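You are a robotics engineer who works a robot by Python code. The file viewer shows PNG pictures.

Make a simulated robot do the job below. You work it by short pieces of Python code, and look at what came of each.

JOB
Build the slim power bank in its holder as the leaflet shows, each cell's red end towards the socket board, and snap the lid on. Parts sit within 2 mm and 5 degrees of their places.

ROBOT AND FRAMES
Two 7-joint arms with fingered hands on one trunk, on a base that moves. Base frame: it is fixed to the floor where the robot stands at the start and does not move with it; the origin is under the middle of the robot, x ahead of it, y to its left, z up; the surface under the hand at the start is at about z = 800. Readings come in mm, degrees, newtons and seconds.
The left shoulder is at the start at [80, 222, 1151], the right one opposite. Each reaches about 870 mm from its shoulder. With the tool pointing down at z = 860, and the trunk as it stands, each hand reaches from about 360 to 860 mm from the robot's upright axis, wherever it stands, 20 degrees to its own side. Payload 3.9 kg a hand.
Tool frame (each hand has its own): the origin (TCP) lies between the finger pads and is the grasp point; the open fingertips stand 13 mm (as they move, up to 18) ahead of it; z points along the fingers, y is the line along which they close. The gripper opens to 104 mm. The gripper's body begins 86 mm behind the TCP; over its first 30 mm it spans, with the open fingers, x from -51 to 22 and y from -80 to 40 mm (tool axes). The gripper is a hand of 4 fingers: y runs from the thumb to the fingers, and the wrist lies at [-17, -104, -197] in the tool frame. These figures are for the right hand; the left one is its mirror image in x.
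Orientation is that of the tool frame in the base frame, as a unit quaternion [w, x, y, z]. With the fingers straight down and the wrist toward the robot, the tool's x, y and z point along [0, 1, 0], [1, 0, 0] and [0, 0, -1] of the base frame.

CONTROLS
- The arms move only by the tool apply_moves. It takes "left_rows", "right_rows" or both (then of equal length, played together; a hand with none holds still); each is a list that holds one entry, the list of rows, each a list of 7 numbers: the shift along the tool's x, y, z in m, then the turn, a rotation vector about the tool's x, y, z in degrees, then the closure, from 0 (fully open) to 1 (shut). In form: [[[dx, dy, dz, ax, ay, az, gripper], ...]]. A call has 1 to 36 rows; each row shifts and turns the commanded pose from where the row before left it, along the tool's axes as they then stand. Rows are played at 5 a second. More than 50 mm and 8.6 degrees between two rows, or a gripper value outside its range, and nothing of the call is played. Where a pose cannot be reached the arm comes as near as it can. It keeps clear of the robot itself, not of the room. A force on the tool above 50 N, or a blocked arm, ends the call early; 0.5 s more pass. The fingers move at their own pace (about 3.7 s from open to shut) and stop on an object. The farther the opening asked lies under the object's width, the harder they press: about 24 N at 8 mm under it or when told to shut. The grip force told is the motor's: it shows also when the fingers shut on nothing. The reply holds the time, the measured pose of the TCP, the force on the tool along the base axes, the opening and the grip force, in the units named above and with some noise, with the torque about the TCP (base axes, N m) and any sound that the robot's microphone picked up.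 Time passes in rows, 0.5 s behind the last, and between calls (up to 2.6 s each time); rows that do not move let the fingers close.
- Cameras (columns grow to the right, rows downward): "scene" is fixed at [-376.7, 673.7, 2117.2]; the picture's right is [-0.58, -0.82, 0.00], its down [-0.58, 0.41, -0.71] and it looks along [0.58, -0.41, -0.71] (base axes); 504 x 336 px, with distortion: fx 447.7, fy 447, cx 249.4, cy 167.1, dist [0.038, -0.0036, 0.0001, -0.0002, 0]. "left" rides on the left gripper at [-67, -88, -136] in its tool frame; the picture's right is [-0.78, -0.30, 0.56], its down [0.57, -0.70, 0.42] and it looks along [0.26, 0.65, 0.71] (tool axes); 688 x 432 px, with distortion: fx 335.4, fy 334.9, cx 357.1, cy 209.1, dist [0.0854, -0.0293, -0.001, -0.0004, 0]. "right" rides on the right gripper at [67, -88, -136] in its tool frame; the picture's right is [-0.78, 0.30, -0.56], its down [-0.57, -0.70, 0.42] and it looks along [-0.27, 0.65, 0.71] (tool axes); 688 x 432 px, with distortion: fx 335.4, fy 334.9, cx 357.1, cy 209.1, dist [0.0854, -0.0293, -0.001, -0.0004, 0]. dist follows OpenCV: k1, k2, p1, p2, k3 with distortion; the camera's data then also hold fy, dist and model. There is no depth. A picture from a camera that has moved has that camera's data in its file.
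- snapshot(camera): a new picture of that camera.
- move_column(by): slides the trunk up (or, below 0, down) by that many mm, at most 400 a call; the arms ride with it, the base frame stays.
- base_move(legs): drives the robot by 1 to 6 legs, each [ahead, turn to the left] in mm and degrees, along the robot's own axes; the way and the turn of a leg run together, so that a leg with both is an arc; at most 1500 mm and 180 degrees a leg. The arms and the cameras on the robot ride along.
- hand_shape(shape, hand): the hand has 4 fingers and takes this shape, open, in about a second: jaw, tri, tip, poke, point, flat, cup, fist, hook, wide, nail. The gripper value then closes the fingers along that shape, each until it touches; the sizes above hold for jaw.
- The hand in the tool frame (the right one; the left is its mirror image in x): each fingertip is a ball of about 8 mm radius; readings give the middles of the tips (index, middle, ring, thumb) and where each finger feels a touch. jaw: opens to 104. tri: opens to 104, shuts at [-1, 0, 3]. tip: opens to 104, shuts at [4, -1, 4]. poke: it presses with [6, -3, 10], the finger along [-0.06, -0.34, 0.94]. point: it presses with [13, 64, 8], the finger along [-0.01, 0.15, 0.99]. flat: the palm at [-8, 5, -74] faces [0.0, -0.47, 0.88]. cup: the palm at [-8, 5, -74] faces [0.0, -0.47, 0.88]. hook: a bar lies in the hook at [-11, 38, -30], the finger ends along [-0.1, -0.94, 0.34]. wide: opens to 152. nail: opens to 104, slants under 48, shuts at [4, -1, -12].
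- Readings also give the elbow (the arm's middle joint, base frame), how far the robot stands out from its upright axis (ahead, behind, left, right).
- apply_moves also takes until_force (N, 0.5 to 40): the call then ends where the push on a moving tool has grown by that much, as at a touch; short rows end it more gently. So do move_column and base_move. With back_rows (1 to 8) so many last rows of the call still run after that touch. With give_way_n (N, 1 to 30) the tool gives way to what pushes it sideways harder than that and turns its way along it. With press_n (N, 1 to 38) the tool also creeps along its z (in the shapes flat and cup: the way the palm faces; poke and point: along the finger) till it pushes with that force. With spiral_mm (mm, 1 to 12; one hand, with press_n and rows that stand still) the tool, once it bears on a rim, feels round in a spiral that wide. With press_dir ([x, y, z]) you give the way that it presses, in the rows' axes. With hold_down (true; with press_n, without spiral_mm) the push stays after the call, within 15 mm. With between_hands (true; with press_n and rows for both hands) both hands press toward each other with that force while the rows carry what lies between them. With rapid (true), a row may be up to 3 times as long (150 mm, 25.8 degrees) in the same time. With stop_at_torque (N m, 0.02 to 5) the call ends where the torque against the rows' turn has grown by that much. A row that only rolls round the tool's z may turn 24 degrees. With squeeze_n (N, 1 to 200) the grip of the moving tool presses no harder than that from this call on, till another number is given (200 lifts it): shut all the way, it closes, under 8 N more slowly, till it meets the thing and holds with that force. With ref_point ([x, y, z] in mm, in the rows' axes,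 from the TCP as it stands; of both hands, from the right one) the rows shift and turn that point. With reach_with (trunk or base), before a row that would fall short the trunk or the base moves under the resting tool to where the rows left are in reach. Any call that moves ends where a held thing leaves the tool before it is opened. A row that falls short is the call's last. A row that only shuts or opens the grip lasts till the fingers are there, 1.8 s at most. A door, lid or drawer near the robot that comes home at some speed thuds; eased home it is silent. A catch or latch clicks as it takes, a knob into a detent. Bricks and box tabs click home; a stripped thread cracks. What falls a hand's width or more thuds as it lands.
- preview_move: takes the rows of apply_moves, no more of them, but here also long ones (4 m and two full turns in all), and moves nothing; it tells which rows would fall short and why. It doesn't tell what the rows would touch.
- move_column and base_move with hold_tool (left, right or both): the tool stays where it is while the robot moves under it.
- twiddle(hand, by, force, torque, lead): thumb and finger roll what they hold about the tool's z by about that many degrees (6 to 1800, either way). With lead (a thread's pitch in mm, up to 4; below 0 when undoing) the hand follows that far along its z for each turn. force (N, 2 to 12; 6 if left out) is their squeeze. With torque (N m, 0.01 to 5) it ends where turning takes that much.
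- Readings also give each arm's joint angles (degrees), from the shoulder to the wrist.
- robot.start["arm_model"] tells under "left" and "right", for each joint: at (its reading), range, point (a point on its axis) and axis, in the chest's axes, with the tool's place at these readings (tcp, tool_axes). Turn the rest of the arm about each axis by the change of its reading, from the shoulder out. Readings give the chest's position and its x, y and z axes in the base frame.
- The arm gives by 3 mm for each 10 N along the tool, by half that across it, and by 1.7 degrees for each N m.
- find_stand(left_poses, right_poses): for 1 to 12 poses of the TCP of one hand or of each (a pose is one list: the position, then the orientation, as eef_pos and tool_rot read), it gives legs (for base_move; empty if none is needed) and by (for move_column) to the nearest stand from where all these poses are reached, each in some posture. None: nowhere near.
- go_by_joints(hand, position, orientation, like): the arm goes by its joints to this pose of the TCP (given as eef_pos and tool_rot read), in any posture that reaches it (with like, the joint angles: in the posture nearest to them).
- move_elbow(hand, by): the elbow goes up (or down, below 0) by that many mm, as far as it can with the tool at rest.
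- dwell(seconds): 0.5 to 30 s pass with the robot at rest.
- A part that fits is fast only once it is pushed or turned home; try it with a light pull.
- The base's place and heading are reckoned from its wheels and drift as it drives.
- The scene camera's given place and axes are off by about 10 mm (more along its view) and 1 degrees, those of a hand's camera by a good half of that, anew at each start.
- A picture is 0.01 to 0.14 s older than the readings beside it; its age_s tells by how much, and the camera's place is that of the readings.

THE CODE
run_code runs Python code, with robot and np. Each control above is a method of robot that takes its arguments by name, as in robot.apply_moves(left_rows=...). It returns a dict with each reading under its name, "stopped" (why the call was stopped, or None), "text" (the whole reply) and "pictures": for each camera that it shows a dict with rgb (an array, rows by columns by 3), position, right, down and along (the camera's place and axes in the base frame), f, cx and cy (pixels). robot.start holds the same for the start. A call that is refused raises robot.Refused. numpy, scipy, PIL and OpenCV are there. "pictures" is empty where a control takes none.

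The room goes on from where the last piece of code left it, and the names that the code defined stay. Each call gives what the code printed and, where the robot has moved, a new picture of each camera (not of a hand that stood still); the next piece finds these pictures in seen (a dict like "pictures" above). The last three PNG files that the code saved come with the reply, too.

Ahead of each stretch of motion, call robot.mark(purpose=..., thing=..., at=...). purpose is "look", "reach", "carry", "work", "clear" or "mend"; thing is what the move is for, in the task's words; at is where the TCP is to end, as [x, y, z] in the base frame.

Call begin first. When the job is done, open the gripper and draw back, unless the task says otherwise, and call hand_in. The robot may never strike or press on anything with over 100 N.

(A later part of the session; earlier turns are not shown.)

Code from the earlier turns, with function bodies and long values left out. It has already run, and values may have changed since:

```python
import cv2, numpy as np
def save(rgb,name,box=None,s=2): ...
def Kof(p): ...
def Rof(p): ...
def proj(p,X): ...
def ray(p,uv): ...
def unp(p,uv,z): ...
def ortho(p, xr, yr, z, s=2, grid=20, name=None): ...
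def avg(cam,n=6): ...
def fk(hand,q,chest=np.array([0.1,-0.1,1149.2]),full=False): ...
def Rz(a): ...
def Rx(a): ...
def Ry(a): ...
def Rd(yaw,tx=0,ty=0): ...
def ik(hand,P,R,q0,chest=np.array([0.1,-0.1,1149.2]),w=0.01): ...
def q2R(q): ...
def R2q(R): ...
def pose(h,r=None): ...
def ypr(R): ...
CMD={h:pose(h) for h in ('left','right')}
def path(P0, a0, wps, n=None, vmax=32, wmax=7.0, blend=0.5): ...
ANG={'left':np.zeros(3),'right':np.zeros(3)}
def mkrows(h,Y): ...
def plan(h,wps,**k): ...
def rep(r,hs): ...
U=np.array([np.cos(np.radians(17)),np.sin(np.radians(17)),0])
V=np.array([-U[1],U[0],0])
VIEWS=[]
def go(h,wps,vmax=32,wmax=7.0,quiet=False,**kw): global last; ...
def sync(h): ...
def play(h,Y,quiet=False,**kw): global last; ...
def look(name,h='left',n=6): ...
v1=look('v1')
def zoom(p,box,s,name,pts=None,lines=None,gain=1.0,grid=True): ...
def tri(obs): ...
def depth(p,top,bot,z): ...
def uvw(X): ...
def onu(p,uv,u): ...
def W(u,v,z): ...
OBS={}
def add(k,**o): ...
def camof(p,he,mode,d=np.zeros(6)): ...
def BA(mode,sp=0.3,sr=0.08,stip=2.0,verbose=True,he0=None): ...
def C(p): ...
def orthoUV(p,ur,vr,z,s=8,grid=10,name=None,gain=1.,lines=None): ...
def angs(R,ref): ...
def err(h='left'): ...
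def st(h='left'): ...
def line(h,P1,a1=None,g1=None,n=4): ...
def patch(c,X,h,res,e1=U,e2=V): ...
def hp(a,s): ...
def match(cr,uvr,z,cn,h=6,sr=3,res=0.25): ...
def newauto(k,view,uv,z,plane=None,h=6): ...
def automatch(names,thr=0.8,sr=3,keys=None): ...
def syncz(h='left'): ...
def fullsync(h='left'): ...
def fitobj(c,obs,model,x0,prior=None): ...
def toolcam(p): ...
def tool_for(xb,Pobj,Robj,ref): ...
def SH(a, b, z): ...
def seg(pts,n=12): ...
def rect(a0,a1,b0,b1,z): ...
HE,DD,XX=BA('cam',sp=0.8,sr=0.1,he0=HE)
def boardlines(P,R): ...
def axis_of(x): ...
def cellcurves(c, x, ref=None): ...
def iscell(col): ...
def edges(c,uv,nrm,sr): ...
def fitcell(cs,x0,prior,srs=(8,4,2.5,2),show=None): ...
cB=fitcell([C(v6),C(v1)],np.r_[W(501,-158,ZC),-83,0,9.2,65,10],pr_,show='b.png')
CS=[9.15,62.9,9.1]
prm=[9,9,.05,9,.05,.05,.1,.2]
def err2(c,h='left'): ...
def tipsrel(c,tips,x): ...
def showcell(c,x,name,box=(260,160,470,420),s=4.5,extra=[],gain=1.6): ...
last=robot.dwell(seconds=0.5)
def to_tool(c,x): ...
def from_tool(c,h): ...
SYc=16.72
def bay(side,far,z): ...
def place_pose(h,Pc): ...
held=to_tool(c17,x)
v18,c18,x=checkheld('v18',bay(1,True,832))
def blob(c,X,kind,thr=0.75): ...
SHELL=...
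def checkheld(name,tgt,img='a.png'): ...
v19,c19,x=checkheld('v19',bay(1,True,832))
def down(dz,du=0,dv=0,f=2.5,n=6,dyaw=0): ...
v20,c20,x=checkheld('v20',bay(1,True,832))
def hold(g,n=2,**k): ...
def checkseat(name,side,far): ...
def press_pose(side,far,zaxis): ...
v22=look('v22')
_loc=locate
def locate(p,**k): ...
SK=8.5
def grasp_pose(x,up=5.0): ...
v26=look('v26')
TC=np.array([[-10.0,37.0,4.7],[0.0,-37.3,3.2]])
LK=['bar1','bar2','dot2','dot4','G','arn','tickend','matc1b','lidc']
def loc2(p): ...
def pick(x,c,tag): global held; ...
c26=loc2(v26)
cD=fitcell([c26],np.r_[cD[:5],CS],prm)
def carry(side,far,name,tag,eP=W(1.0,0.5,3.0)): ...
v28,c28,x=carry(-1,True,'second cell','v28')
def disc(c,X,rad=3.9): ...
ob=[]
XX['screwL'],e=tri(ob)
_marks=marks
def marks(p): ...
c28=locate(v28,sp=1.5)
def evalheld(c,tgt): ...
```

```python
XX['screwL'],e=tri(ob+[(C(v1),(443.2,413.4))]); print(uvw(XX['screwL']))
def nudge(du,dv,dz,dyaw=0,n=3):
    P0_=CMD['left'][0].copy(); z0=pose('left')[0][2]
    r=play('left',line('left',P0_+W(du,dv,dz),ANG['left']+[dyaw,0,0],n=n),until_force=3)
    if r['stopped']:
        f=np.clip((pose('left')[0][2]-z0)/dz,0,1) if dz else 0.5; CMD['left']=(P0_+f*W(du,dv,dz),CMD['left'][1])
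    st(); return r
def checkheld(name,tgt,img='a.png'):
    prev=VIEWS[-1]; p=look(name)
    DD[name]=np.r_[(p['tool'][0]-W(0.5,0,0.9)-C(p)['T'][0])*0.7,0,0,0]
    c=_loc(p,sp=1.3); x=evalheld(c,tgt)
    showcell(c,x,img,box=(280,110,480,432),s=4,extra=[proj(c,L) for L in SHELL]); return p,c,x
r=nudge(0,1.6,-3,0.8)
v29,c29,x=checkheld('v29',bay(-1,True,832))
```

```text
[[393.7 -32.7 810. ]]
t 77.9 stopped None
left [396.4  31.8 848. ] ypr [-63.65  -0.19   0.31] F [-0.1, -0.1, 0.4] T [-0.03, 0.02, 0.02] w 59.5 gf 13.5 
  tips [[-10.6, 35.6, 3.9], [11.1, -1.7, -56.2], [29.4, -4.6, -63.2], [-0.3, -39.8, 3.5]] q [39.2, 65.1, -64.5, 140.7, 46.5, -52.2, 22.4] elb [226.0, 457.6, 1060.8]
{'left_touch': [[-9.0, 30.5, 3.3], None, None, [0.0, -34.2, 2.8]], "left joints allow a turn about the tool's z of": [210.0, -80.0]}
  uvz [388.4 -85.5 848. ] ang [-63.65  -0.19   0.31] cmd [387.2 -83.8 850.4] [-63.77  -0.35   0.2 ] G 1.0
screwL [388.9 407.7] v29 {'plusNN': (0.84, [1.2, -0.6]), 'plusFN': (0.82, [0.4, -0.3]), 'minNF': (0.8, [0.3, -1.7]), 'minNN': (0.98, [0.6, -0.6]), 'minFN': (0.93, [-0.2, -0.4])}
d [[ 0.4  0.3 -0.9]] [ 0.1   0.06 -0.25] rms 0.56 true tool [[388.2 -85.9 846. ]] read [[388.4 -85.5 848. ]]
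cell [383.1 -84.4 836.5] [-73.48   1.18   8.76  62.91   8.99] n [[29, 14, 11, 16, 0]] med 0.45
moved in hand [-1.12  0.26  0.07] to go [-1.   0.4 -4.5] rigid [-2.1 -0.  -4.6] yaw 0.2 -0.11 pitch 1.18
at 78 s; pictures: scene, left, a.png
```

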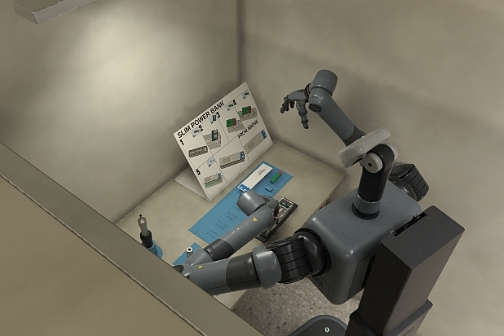

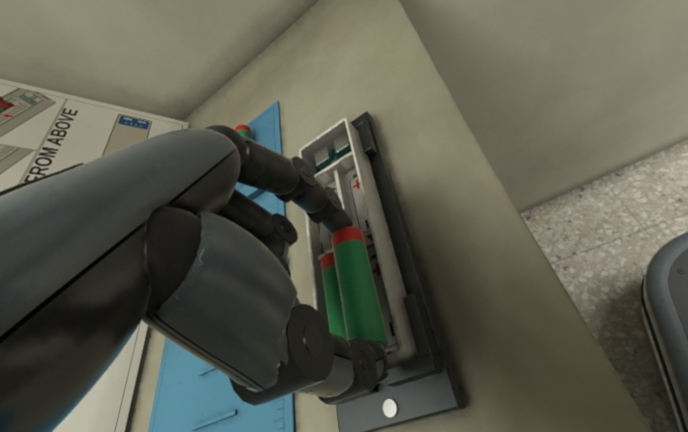

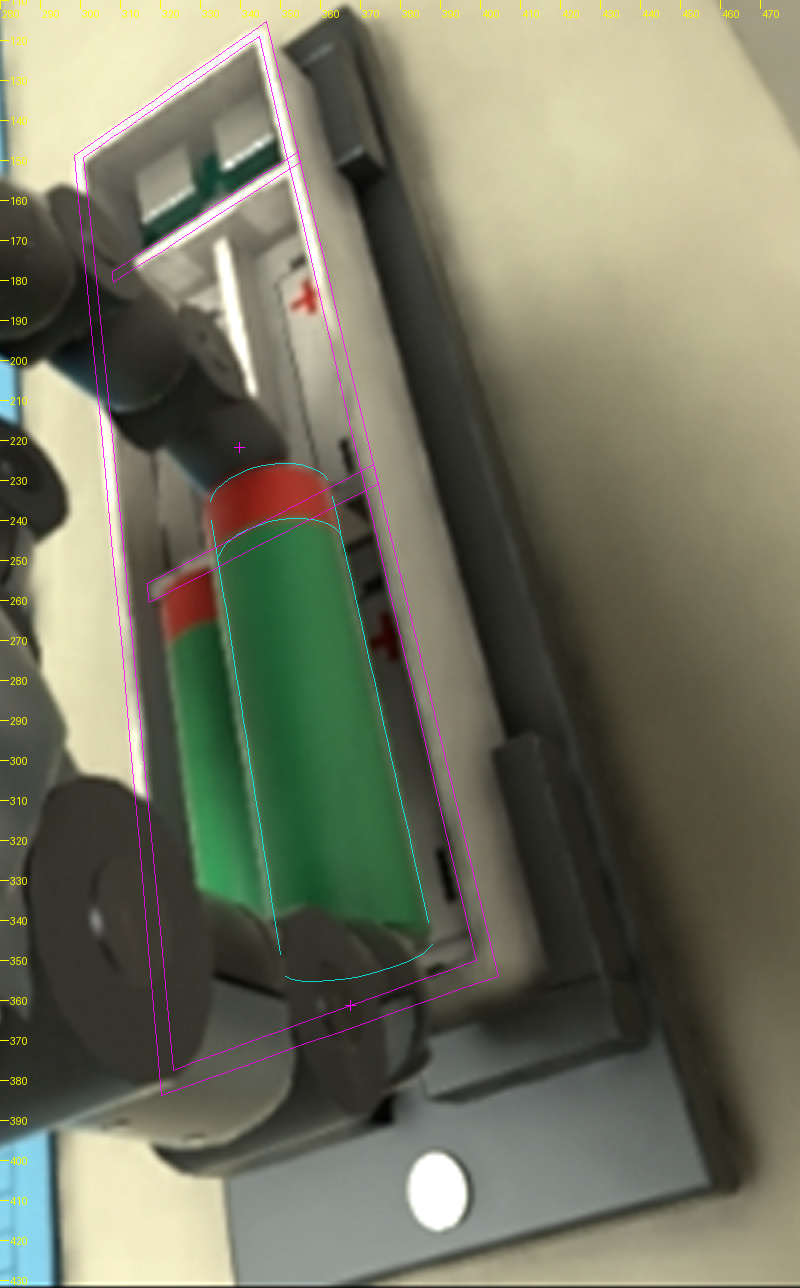

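```python
r=down(8,du=-1.0,dv=0.2)
v30,c30,x=checkheld('v30',bay(-1,True,832))
```

```text
t 79.8 stopped stopped in row 6 (left hand): the force on the tool changed by as much as was asked; the commanded pose now lies on the row's line, as far along as the tool got
left [396.9  30.3 841.9] ypr [-63.76  -0.08   0.33] F [0.1, -0.6, 1.3] T [0.05, 0.01, 0.0] w 60.3 gf 13.9 
  tips [[-10.4, 35.0, 4.3], [11.1, -1.7, -56.2], [29.4, -4.6, -63.2], [0.0, -40.4, 3.4]] q [38.8, 64.6, -65.1, 140.2, 45.7, -52.0, 22.4] elb [226.9, 455.2, 1057.1]
{'left_touch': [[-9.1, 31.2, 4.2], None, None, [-0.9, -34.4, 3.9]], "left joints allow a turn about the tool's z of": [210.0, -80.0], 'stopped in row 6 (left hand)': "the force on the tool changed by as much as was asked; the commanded pose now lies on the row's line, as far along as the tool got"}
  uvz [388.4 -87.1 841.9] ang [-63.76  -0.08   0.33] cmd [386.2 -83.6 844.3] [-63.77  -0.35   0.2 ] G 1.0
screwL [382.6 408. ] v30 {'plusNN': (0.82, [0.9, -1.2]), 'minNN': (0.94, [0.4, -1.4]), 'minFN': (0.76, [-0.1, -1.8])}
screwL [382.4 407.9] v30 {'plusNN': (0.82, [0.3, 0.3]), 'minNN': (0.94, [0.0, -0.0]), 'minFN': (0.76, [-0.1, -0.5])}
d [[ 0.9  0.9 -0.5]] [-0.01 -0.01 -0.28] rms 0.49 true tool [[387.6 -85.9 840.7]] read [[388.4 -87.1 841.9]]
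cell [382.7 -84.2 831.2] [-73.3    0.93   8.69  62.9    9.03] n [[29, 20, 11, 16, 1]] med 0.22
moved in hand [-0.91  0.23  0.12] to go [-0.6  0.3  0.8] rigid [-1.5 -0.1  0.7] yaw 0.02 -0.01 pitch 0.93
at 80 s; pictures: scene, left, a.png
```

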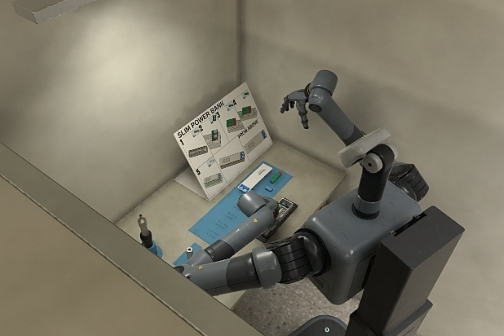

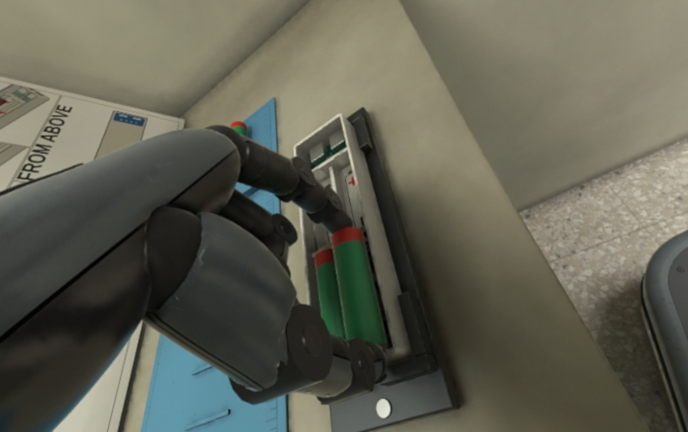

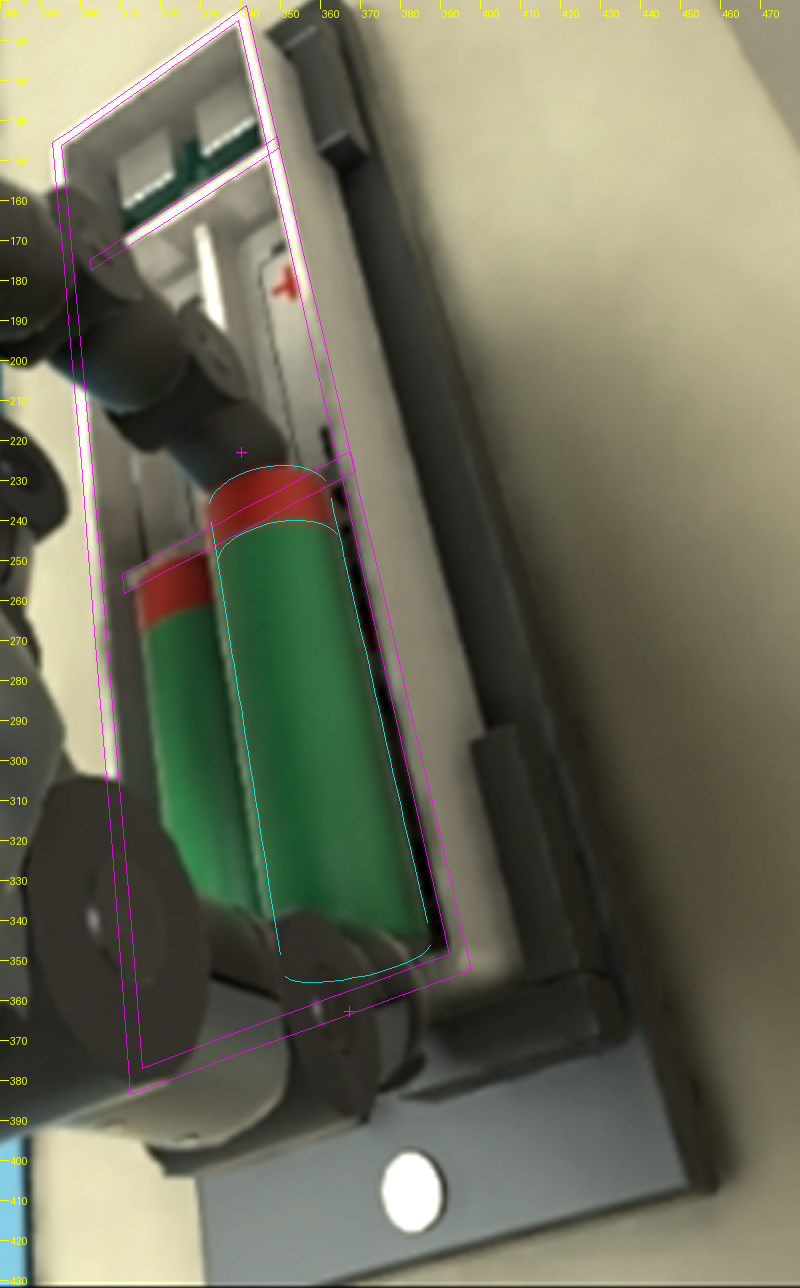

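```python
def release(side,far,name,tag,cprev):
    r=hold(0.32,1)
    p=look(tag+'a'); DD[p['name']]=np.r_[cprev['T'][0]-C(p)['T'][0],0,0,0]; c=_loc(p,sp=1.3)
    x=fitcell([c],np.r_[bay(side,far,827.8),SYc-90,0,CS],[.4,.4,3,1,3,.2,.05,.1],srs=(5,3,2)); showcell(c,x,'a.png',box=(280,130,480,410),s=4)
    if abs(x[2]-827)>3 or abs(x[4])>3.5: return None,None,x
    eP=CMD['left'][0]-c['T'][0]; print('eP',uvw(eP)); eP=(eP+W(0.4,1.2,2.8))/2
    Pq,aq=press_pose(side,far,831.5); aq=aq+[0,0,0.2]
    robot.mark(purpose='work',thing=name,at=[float(v) for v in (Pq-[0,0,10]).round(0)])
    P0_=CMD['left'][0]
    go('left',[(P0_+[0,0,15],ANG['left'],0.32,2),(Pq+eP,aq,0.77)]); st()
    p=look(tag+'b'); DD[p['name']]=np.r_[(p['tool'][0]-W(0.5,0,0.9)-C(p)['T'][0])*0.6,0,0,0]; c=_loc(p,sp=1.3); print(tipsrel(c,p['tips'][[0,3]],x))
    showcell(c,x,'b.png',box=(280,130,480,410),s=4); return p,c,x
v31,c31,x=release(-1,True,'second cell','v31',c30)
```

```text
t 81.1 stopped None
left [397.   30.2 841.6] ypr [-63.76  -0.19   0.31] F [0.5, 0.1, 0.7] T [-0.01, 0.01, 0.0] w 72.6 gf 0.0 
  tips [[-11.0, 42.5, 3.6], [11.5, -2.5, -52.9], [30.5, -5.6, -61.2], [-0.6, -43.9, 3.5]] q [38.7, 64.6, -65.1, 140.2, 45.5, -51.9, 22.4] elb [227.5, 453.6, 1059.8]
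{'left_mean force': [0.05, -0.13, 0.44], 'right_mean force': [0.07, -0.08, -0.1], "left joints allow a turn about the tool's z of": [210.0, -80.0]}
  uvz [388.5 -87.2 841.6] ang [-63.76  -0.19   0.31] cmd [386.2 -83.6 844.3] [-63.77  -0.35   0.2 ] G 0.32
screwL [382.2 408.4] v31a {'plusNN': (0.83, [0.9, 0.2]), 'minNN': (0.95, [0.5, -0.2])}
d [[ 0.7  0.6 -0.4]] [ 0.1   0.01 -0.22] rms 0.28 true tool [[387.5 -86.3 840.5]] read [[388.5 -87.2 841.6]]
cell [381.9 -84.4 827.5] [-73.55   0.62   8.45  62.9    8.99] n [[29, 13, 13, 16, 0]] med 0.26
eP [[-1.3  2.6  3.8]]
t 84.0 stopped None
left [393.3  31.8 854.2] ypr [-61.63  -1.48   0.69] F [0.2, -0.5, 0.0] T [-0.02, 0.0, 0.02] w 25.7 gf 8.5 
  tips [[-7.7, 15.8, 3.3], [11.1, -3.0, -46.2], [30.4, -7.1, -54.4], [0.7, -20.0, 2.1]] q [37.3, 65.9, -63.6, 142.4, 43.1, -52.0, 25.5] elb [220.8, 459.0, 1059.4]
{"left joints allow a turn about the tool's z of": [220.0, -80.0]}
  uvz [385.4 -84.6 854.2] ang [-61.63  -1.48   0.69] cmd [385.7 -81.9 855.2] [-61.28  -2.     0.2 ] G 0.7700000000000002
screwL [386.9 407.5] v31b {'plusNF': (0.89, [0.6, -1.3]), 'plusNN': (0.82, [1.1, -1.3]), 'minNN': (0.96, [0.5, -1.3])}
screwL [386.9 407.4] v31b {'plusNF': (0.89, [-0.1, -0.0]), 'plusNN': (0.82, [0.4, -0.0]), 'minNN': (0.97, [0.0, -0.2])}
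d [[-1.   1.   0.1]] [ 0.11  0.02 -0.22] rms 0.24 true tool [[385.7 -84.4 852.3]] read [[385.4 -84.6 854.2]]
[[ 17.3  -0.5  21.7]
 [-19.5   0.4  22.4]]
at 84 s; pictures: scene, left, a.png, b.png
```

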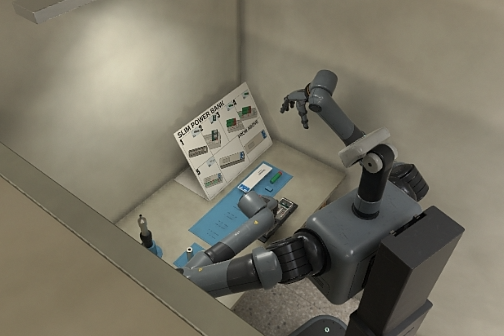

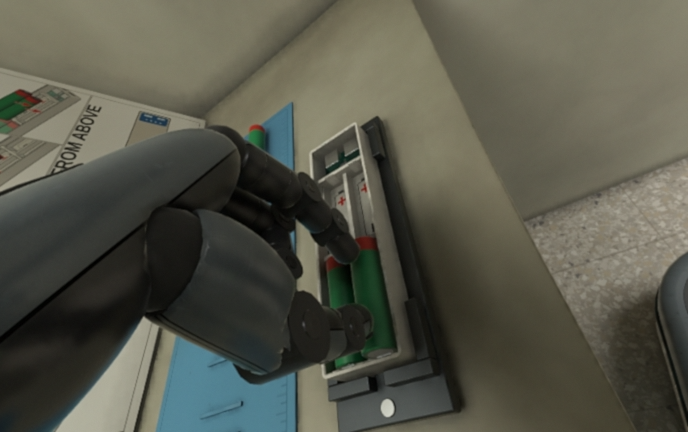

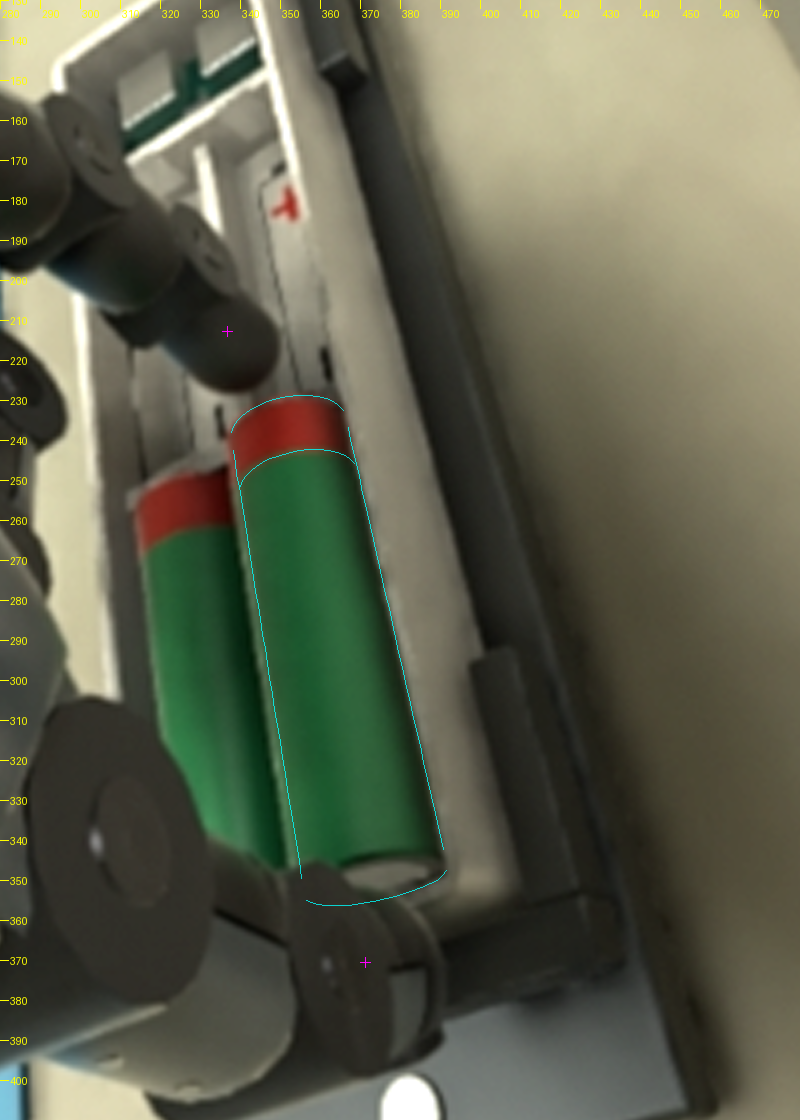

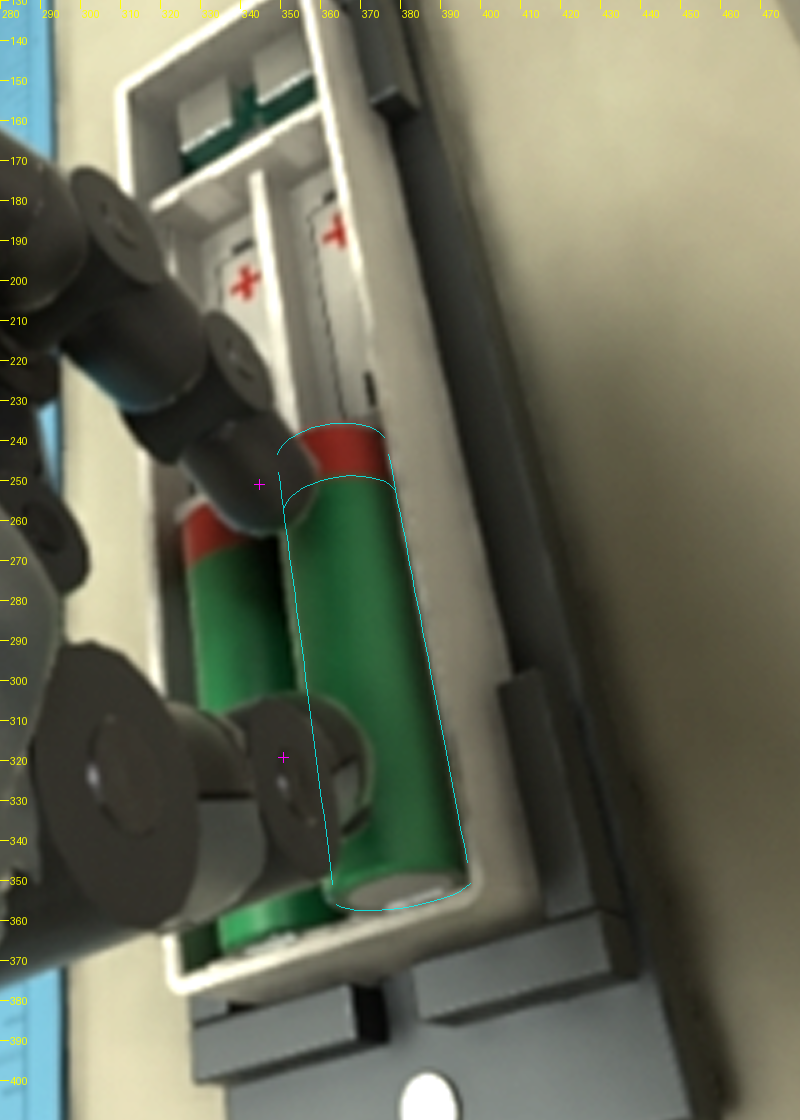

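```python
def press(side,far,tag,dz=16.5,du=0):
    r=down(dz,du=du,f=18,n=8)
    p=look(tag); DD[tag]=np.r_[p['tool'][0]-W(0.6,-0.8,0.5)-C(p)['T'][0],0,0,0]; c=_loc(p,sp=3,sr=.3)
    x=fitcell([c],np.r_[bay(side,far,821),SYc-90,0,CS],[.3,.3,3,.3,1,.2,.05,.1],srs=(4,3,2))
    showcell(c,np.r_[bay(side,far,821),SYc-90,0,CS],'a.png',box=(280,130,480,410),s=4)
press(-1,True,'v32')
```

```text
t 86.1 stopped None
left [394.5  30.2 842.9] ypr [-61.63  -2.03   0.55] F [0.5, -2.3, 14.8] T [0.1, 0.13, -0.01] w 20.7 gf 0.0 
  tips [[-8.4, 15.9, 3.9], [11.1, -3.0, -46.2], [30.4, -7.1, -54.4], [-0.7, -15.2, 1.8]] q [35.9, 65.1, -64.4, 141.1, 41.0, -50.7, 25.1] elb [220.9, 459.2, 1052.5]
{'left_touch': [[-6.8, 17.2, 13.0], None, None, [-4.4, -16.3, 12.4]], "left joints allow a turn about the tool's z of": [220.0, -100.0], 'heard': 'snap'}
  uvz [386.1 -86.5 842.9] ang [-61.63  -2.03   0.55] cmd [385.7 -81.9 838.7] [-61.28  -2.     0.2 ] G 0.7700000000000002
screwL [374.5 408.7] v32 {'minNN': (0.78, [1.2, -1.6])}
screwL [374.5 408.7] v32 {'plusNF': (0.89, [-0.6, -0.2]), 'plusNN': (0.77, [0.6, -0.0]), 'minNN': (0.89, [0.0, -0.3])}
d [[0.4 1.1 0.3]] [ 0.24 -0.16 -0.3 ] rms 0.38 true tool [[385.2 -85.  841.3]] read [[386.1 -86.5 842.9]]
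cell [381.7 -84.3 820.7] [-72.9    2.78   9.23  62.9    9.03] n [[0, 12, 3, 6, 0]] med 0.3
at 86 s; pictures: scene, left, a.png
```

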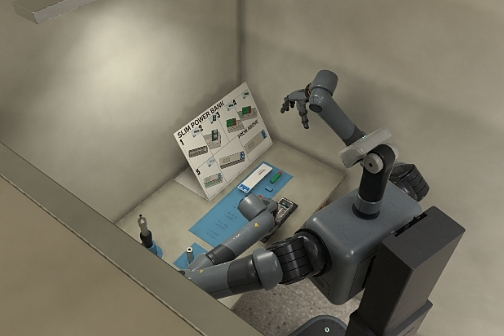

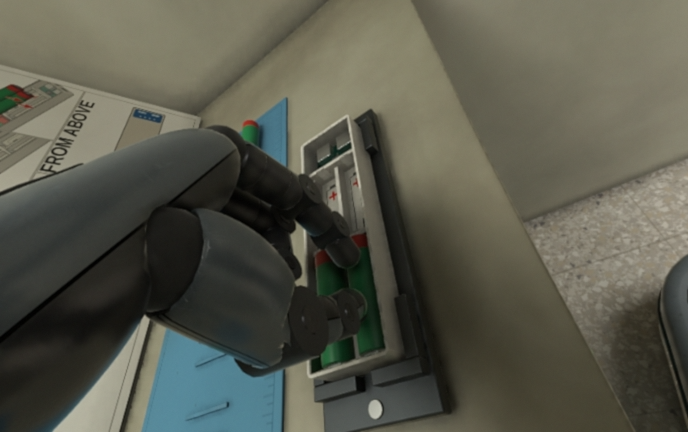

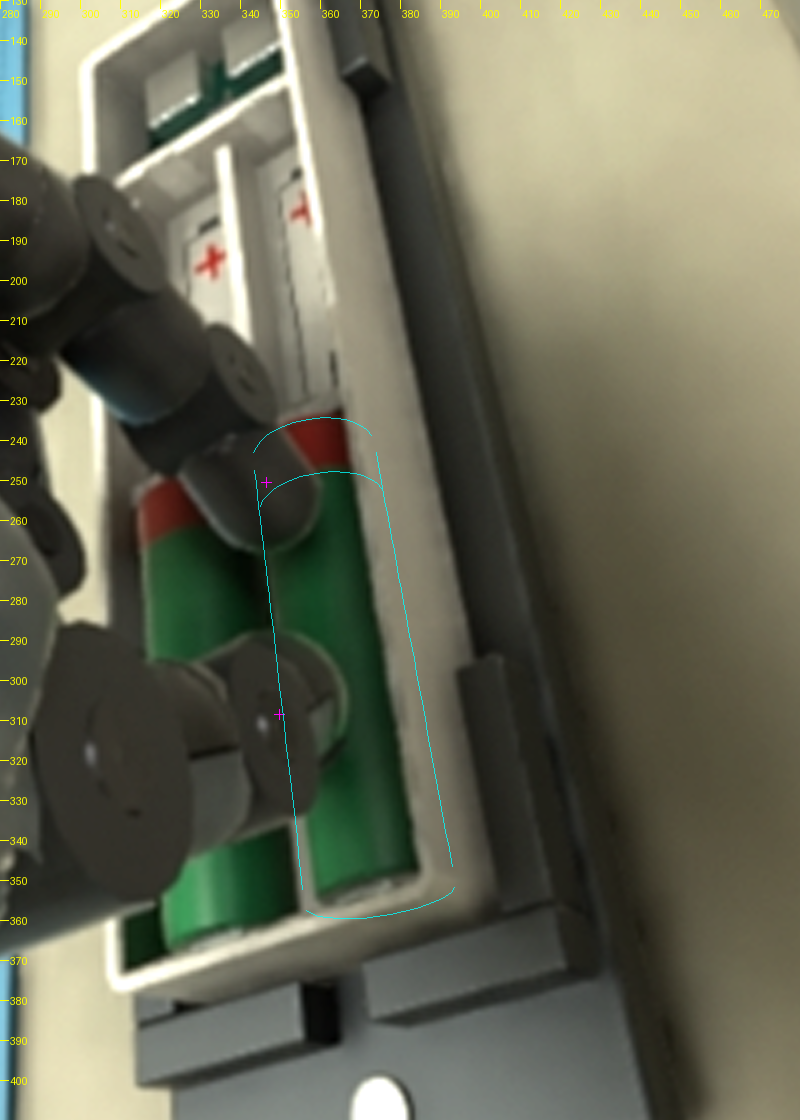

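```python
def grasp_pose(x,up=5.0):
    a=np.array([x[3]+SK,0,0]); P=x[:3]+0.4*axis_of(x)+[0,0,up]-Rd(*a)@np.array([-4.7,-0.7,3.9]); return P,a
def reach(x,name,tag):
    Pg,ag=grasp_pose(x); P0_=CMD['left'][0]; eP=W(0.5,1,2)
    robot.mark(purpose='reach',thing=name,at=[float(v) for v in Pg.round(0)])
    r=go('left',[(P0_+[0,0,22],ANG['left'],0.72,1.5),((P0_+Pg)/2*[1,1,0]+[0,0,872],(ANG['left']+ag)/2,0.45),(Pg+eP+[0,0,34],ag,0.24)]); st()
    p=look(tag); c=loc2(p); x=fitcell([c],np.r_[x[:5],CS],prm,show='b.png'); return p,c,x
v33,c33,cB2=reach(cB,'third cell','v33')
if not last['stopped'] and np.linalg.norm(cB2[:3]-cB[:3])<4 and last['left_width']>75: x=pick(cB2,c33,'v34')
```

```text
t 88.9 stopped None
left [533.3  -5.2 854.5] ypr [-75.86   0.55   0.18] F [0.4, -1.0, 0.0] T [0.02, 0.01, 0.02] w 80.2 gf 0.0 
  tips [[-11.3, 45.8, 3.6], [11.1, -3.0, -46.2], [30.4, -7.1, -54.4], [0.5, -47.5, 3.8]] q [56.9, 48.7, -63.2, 108.9, 77.3, -53.4, -9.4] elb [311.6, 380.6, 1072.8]
{"left joints allow a turn about the tool's z of": [170.0, -160.0]}
  uvz [ 508.5 -160.9  854.5] ang [-75.86   0.55   0.18] cmd [ 506.6 -157.4  856.6] [-75.7   0.    0. ] G 0.24000000000000005
v33 []
cell [ 504.  -158.6  811.7] [-8.389e+01 -2.000e-02  9.220e+00  6.284e+01  9.010e+00] n [[29, 29, 11, 16, 2]] med 0.26
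[[ 508.5 -159.9  820.6]] [-75.39082881   0.           0.        ] [[-1.1  3.8  2.9]] [ 0.1216936  -0.45047398 -0.18466797]
v34a []
cell [ 502.8 -157.4  811.7] [-8.403e+01 -2.000e-02  9.330e+00  6.290e+01  9.030e+00] n [[29, 29, 10, 16, 0]] med 0.23
[[ 37.9   3.    5.1]
 [-37.1   1.5   6.3]]
corr [[-2.6 -0.1 -0.8]]
t 92.2 stopped None
left [532.4  -4.3 820. ] ypr [-7.53e+01 -2.30e-01 -3.00e-02] F [0.7, -0.2, -0.3] T [-0.01, 0.0, 0.0] w 61.5 gf 13.8 
  tips [[-10.0, 33.9, 4.9], [11.3, -2.6, -53.3], [29.8, -7.0, -60.5], [0.2, -40.5, 2.9]] q [54.3, 47.7, -65.6, 107.0, 74.7, -49.5, -10.3] elb [305.8, 378.3, 1055.2]
{'left_mean force': [0.24, 0.07, 0.03], 'left_touch': [[-8.9, 29.3, 4.3], None, None, [0.4, -34.0, 3.1]], 'right_mean force': [0.03, 0.0, -0.06], "left joints allow a turn about the tool's z of": [170.0, -120.0]}
  uvz [ 507.9 -159.8  820. ] ang [-7.53e+01 -2.30e-01 -3.00e-02] cmd [ 505.4 -156.3  822.9] [-75.27  -0.45  -0.18] G 1.0
v34b []
cell [ 503.7 -156.4  811.7] [-8.524e+01 -3.000e-02  9.330e+00  6.290e+01  9.050e+00] n [[29, 27, 10, 16, 0]] med 0.23
[[ 37.1  -0.3   3.3]
 [-38.   -3.3   4.9]]
[[ 32.4   0.    3.8]
 [-31.6  -2.    4.8]]
(array([-3.21434154, -2.56370167,  8.00766207]), array([-0.17636005,  0.98431771,  0.00397335]))
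at 92 s; pictures: scene, left, b.png, a.png
```

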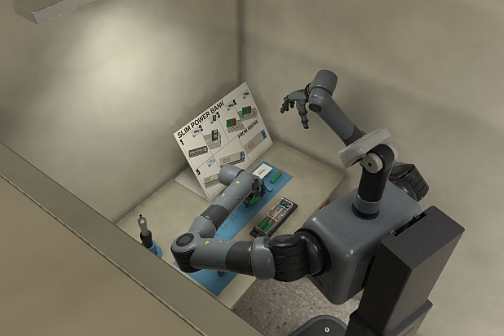

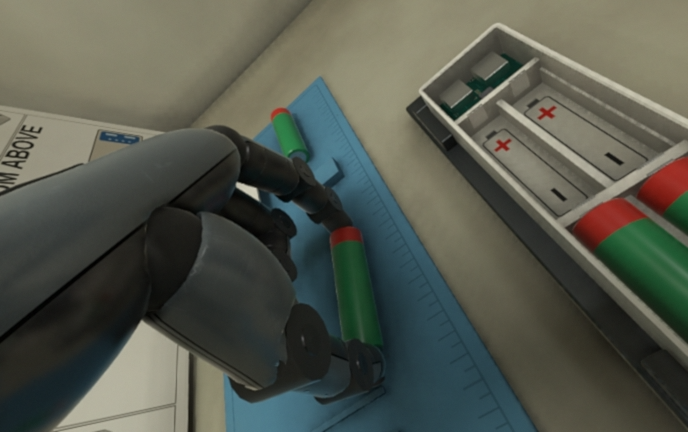

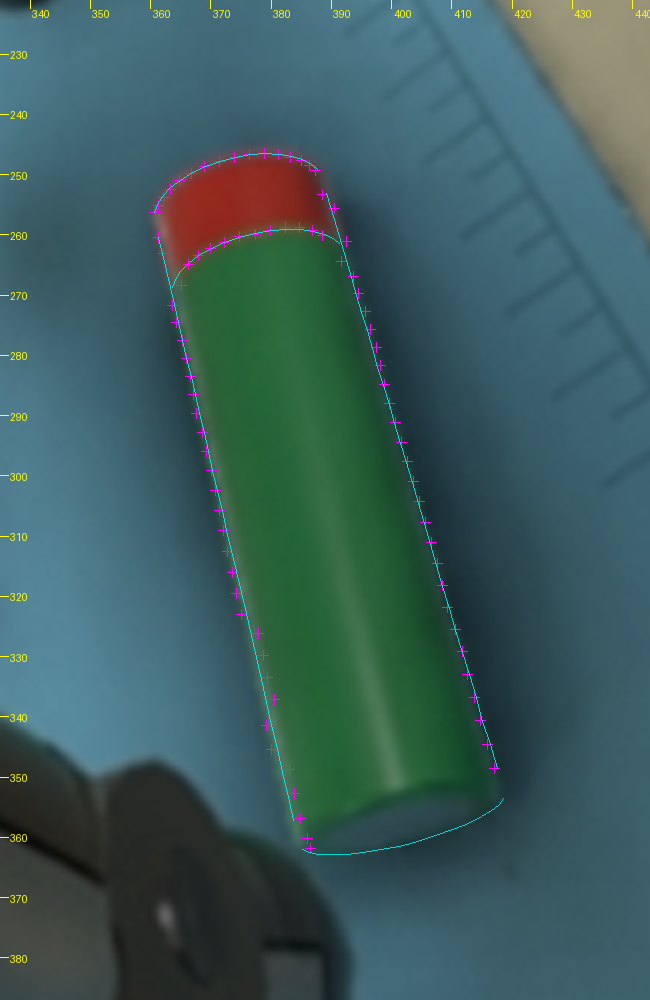

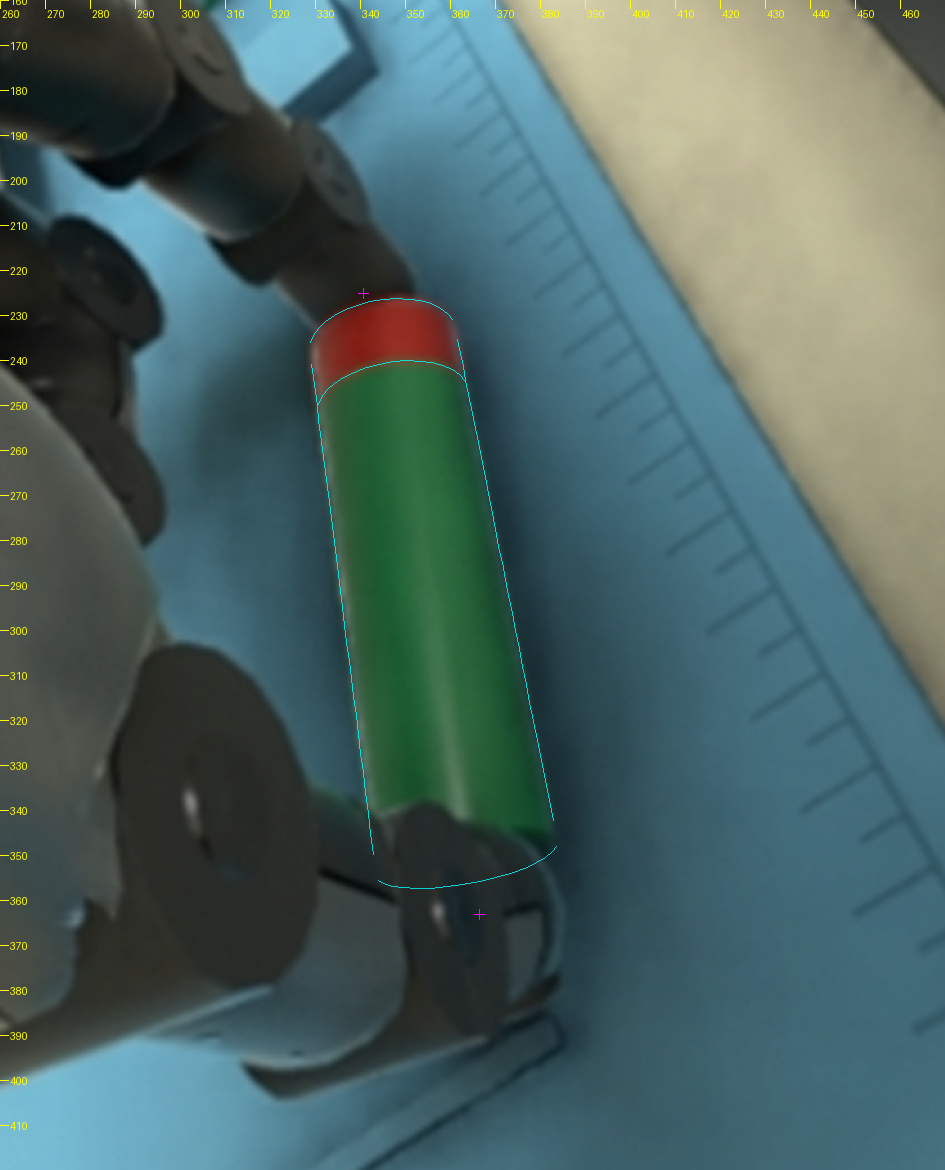

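```python
p=VIEWS[-1]; c=_loc(p); x=fitcell([c],np.r_[x[:5],CS],prm); held=to_tool(c,x); print(held,tipsrel(c,[t for t in last['left_touch'] if t is not None],x))
v35,c35,x=carry(1,False,'third cell','v35',eP=W(1.6,2.0,3.2))
```

```text
v34b {'plusNF': (0.99, [0.8, -0.8]), 'plusNN': (0.99, [0.8, -0.8]), 'minNF': (0.95, [0.6, -0.8]), 'minNN': (0.95, [0.7, -0.9])}
d [[ 0.   0.2 -0. ]] [-0.01 -0.01 -0.06] rms 0.07 true tool [[ 506.1 -158.3  819.9]] read [[ 507.9 -159.8  820. ]]
cell [ 503.1 -155.8  811.7] [-8.529e+01 -3.000e-02  9.340e+00  6.290e+01  9.050e+00] n [[29, 27, 10, 16, 0]] med 0.24
(array([-3.12193979, -2.39605594,  8.20352803]), array([-0.17621353,  0.98434316,  0.00416473])) [[ 32.2  -0.1   4. ]
 [-31.8  -2.1   5. ]]
t 94.7 stopped None
left [437.4 -29.7 849.9] ypr [-6.398e+01  6.000e-02  2.500e-01] F [0.5, 0.1, -0.2] T [-0.02, -0.03, 0.01] w 60.2 gf 14.3 
  tips [[-10.0, 33.9, 4.9], [11.2, -2.2, -57.7], [29.8, -5.3, -63.9], [0.2, -40.1, 3.3]] q [48.9, 51.3, -68.0, 128.8, 48.5, -55.8, 24.3] elb [284.4, 401.1, 1046.5]
{'left_touch': [[-8.6, 30.4, 4.0], None, None, [-1.1, -34.4, 3.1]], "left joints allow a turn about the tool's z of": [200.0, -80.0]}
  uvz [ 409.6 -156.3  849.9] ang [-6.398e+01  6.000e-02  2.500e-01] cmd [ 409.  -153.6  852.4] [-63.73  -0.24   0.2 ] G 1.0
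v35 {'plusNF': (0.97, [0.1, -0.3]), 'plusNN': (0.97, [0.0, -0.4]), 'minNF': (0.89, [-0.1, -0.4])}
d [[-0.6  0.6  0.2]] [ 0.    0.   -0.02] rms 0.06 true tool [[ 409.1 -155.8  849.4]] read [[ 409.6 -156.3  849.9]]
cell [ 405.2 -154.3  841.2] [-74.55   0.39   8.93  62.91   9.03] n [[29, 27, 11, 16, 0]] med 0.22
moved in hand [-0.56  0.28 -0.06] to go [-1.2  0.4 -9.2] rigid [-1.7  0.  -9.1] yaw 1.27 0.87 pitch 0.39
at 95 s; pictures: scene, left, a.png
```

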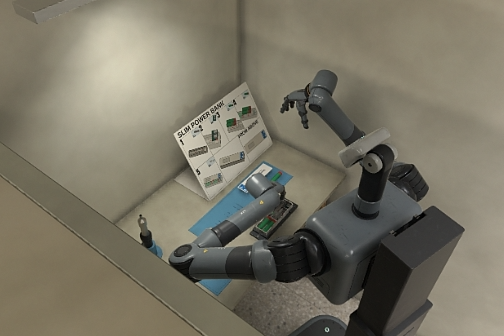

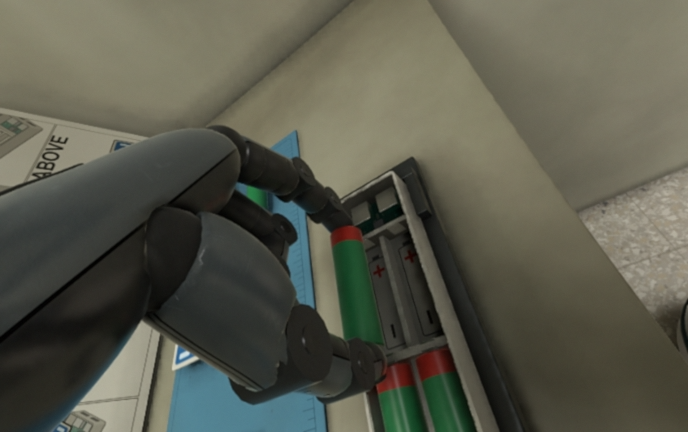

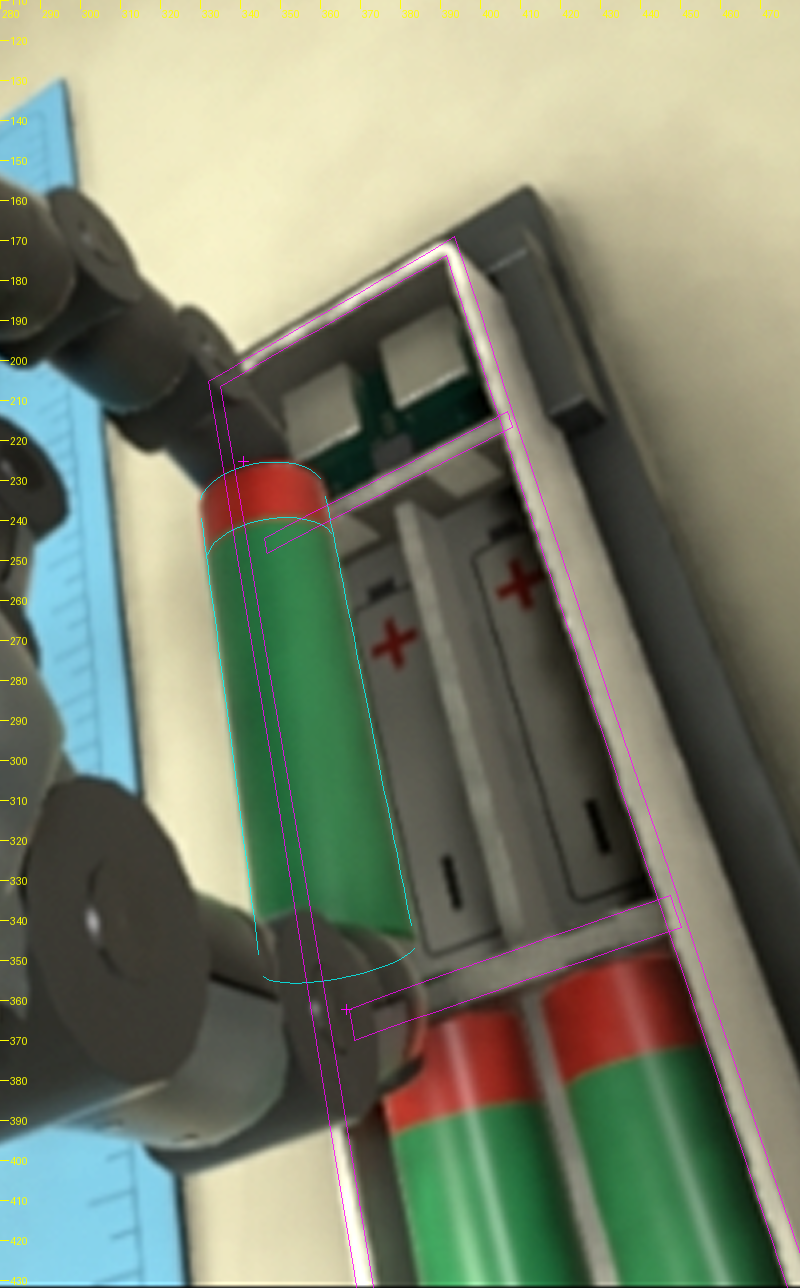

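```python
r=play('left',line('left',CMD['left'][0]+W(-1.2,-0.65,-4.3),ANG['left']+[1.1,3,0],n=3),until_force=3); st()
v36,c36,x=checkheld('v36',bay(1,False,832)+W(0,-0.7,0))
```

```text
t 95.6 stopped None
left [437.1 -32.1 845.5] ypr [-62.56   2.78   0.21] F [-0.4, -0.6, -0.5] T [-0.03, 0.0, -0.02] w 60.2 gf 13.7 
  tips [[-10.0, 33.9, 4.9], [11.2, -2.2, -57.7], [29.8, -5.3, -63.9], [0.2, -40.1, 3.3]] q [50.0, 49.6, -68.7, 127.9, 48.5, -59.0, 26.4] elb [288.5, 390.4, 1041.7]
{'left_touch': [[-9.4, 31.6, 4.1], None, None, [-1.7, -34.3, 3.2]], "left joints allow a turn about the tool's z of": [200.0, -80.0]}
  uvz [ 408.6 -158.5  845.5] ang [-62.56   2.78   0.21] cmd [ 407.8 -154.3  848.1] [-62.63   2.76   0.2 ] G 1.0
v36 {'plusNF': (0.88, [0.1, -0.7]), 'plusNN': (0.97, [0.3, -0.8]), 'minNF': (0.87, [0.0, -1.0])}
v36 {'plusNF': (0.89, [-0.0, 0.1]), 'plusNN': (0.97, [0.1, -0.0]), 'minNF': (0.87, [-0.1, -0.0])}
d [[-0.7 -0.   1.2]] [ 0.01 -0.   -0.02] rms 0.07 true tool [[ 407.6 -156.7  845.5]] read [[ 408.6 -158.5  845.5]]
cell [ 403.6 -155.2  837.5] [-72.21  -2.92   8.76  62.9    9.07] n [[29, 27, 11, 16, 1]] med 0.2
moved in hand [-0.53  0.56 -0.15] to go [ 0.4  0.7 -5.5] rigid [-0.1  0.  -5.4] yaw -1.07 -0.69 pitch -2.92
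at 96 s; pictures: scene, left, a.png
```

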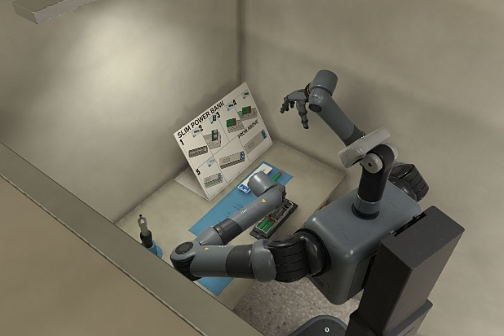

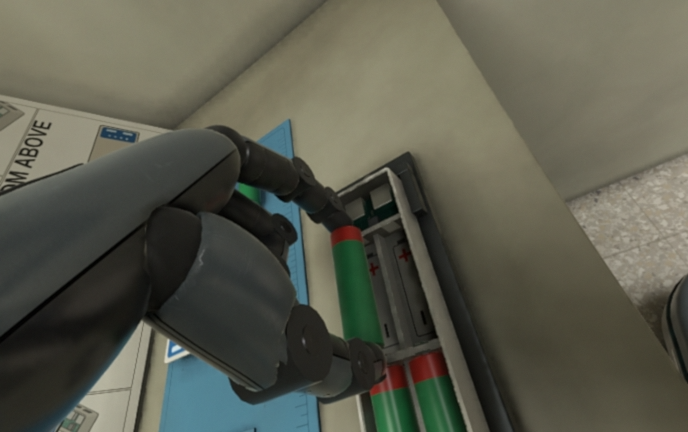

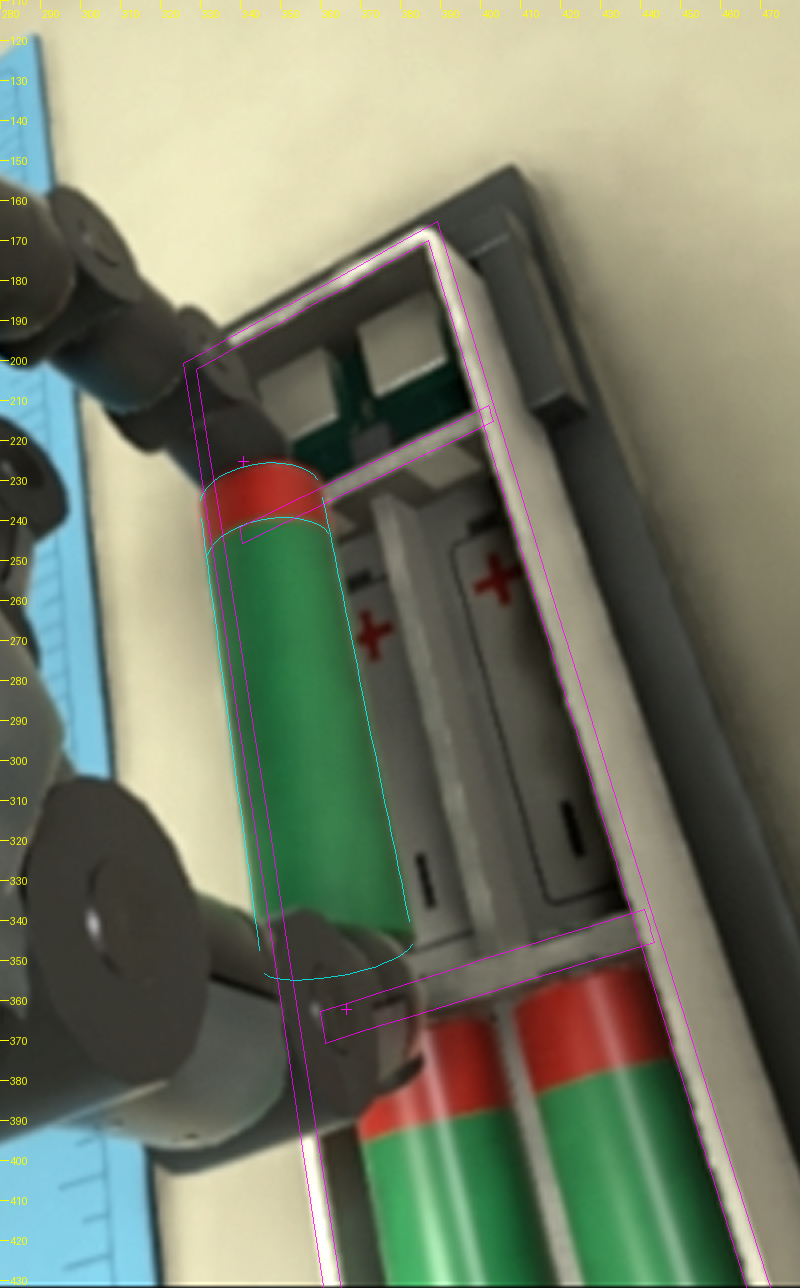

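```python
r=down(8,du=0.2,dv=0.4,dyaw=-0.7)
v37,c37,x=checkheld('v37',bay(1,False,832)+W(0,-0.7,0))
```

```text
t 97.0 stopped stopped in row 4 (left hand): the force on the tool changed by as much as was asked; the commanded pose now lies on the row's line, as far along as the tool got
left [435.8 -30.  842. ] ypr [-63.5    3.04   0.6 ] F [0.2, 0.6, 0.2] T [0.05, 0.01, -0.01] w 60.1 gf 13.4 
  tips [[-10.0, 33.9, 4.9], [11.2, -2.2, -57.7], [29.8, -5.3, -63.9], [0.2, -40.1, 3.3]] q [50.2, 49.3, -69.1, 127.4, 48.6, -58.8, 25.4] elb [294.4, 393.7, 1042.6]
{'left_touch': [[-8.4, 30.6, 4.7], None, None, [-1.6, -35.0, 2.6]], "left joints allow a turn about the tool's z of": [200.0, -80.0], 'stopped in row 4 (left hand)': "the force on the tool changed by as much as was asked; the commanded pose now lies on the row's line, as far along as the tool got"}
  uvz [ 408.  -156.1  842. ] ang [-63.5    3.04   0.6 ] cmd [ 408.  -153.9  844.6] [-63.33   2.76   0.2 ] G 1.0
v37 {'plusNF': (0.81, [-0.9, 0.8]), 'plusNN': (0.96, [-0.3, 0.8]), 'minNF': (0.96, [-0.4, 0.5])}
v37 {'plusNF': (0.81, [-0.3, 0.0]), 'plusNN': (0.96, [0.1, -0.0]), 'minNF': (0.96, [0.1, 0.0])}
d [[-0.9  0.4  1.1]] [-0.02 -0.01  0.04] rms 0.25 true tool [[ 407.9 -156.6  842.1]] read [[ 408.  -156.1  842. ]]
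cell [ 403.9 -154.6  834.1] [-74.05  -2.48   8.91  62.91   9.04] n [[29, 27, 12, 16, 0]] med 0.41
moved in hand [-0.58  0.25 -0.03] to go [ 0.1  0.1 -2.1] rigid [-0.4 -0.3 -2.1] yaw 0.77 0.17 pitch -2.48
at 97 s; pictures: scene, left, a.png
```

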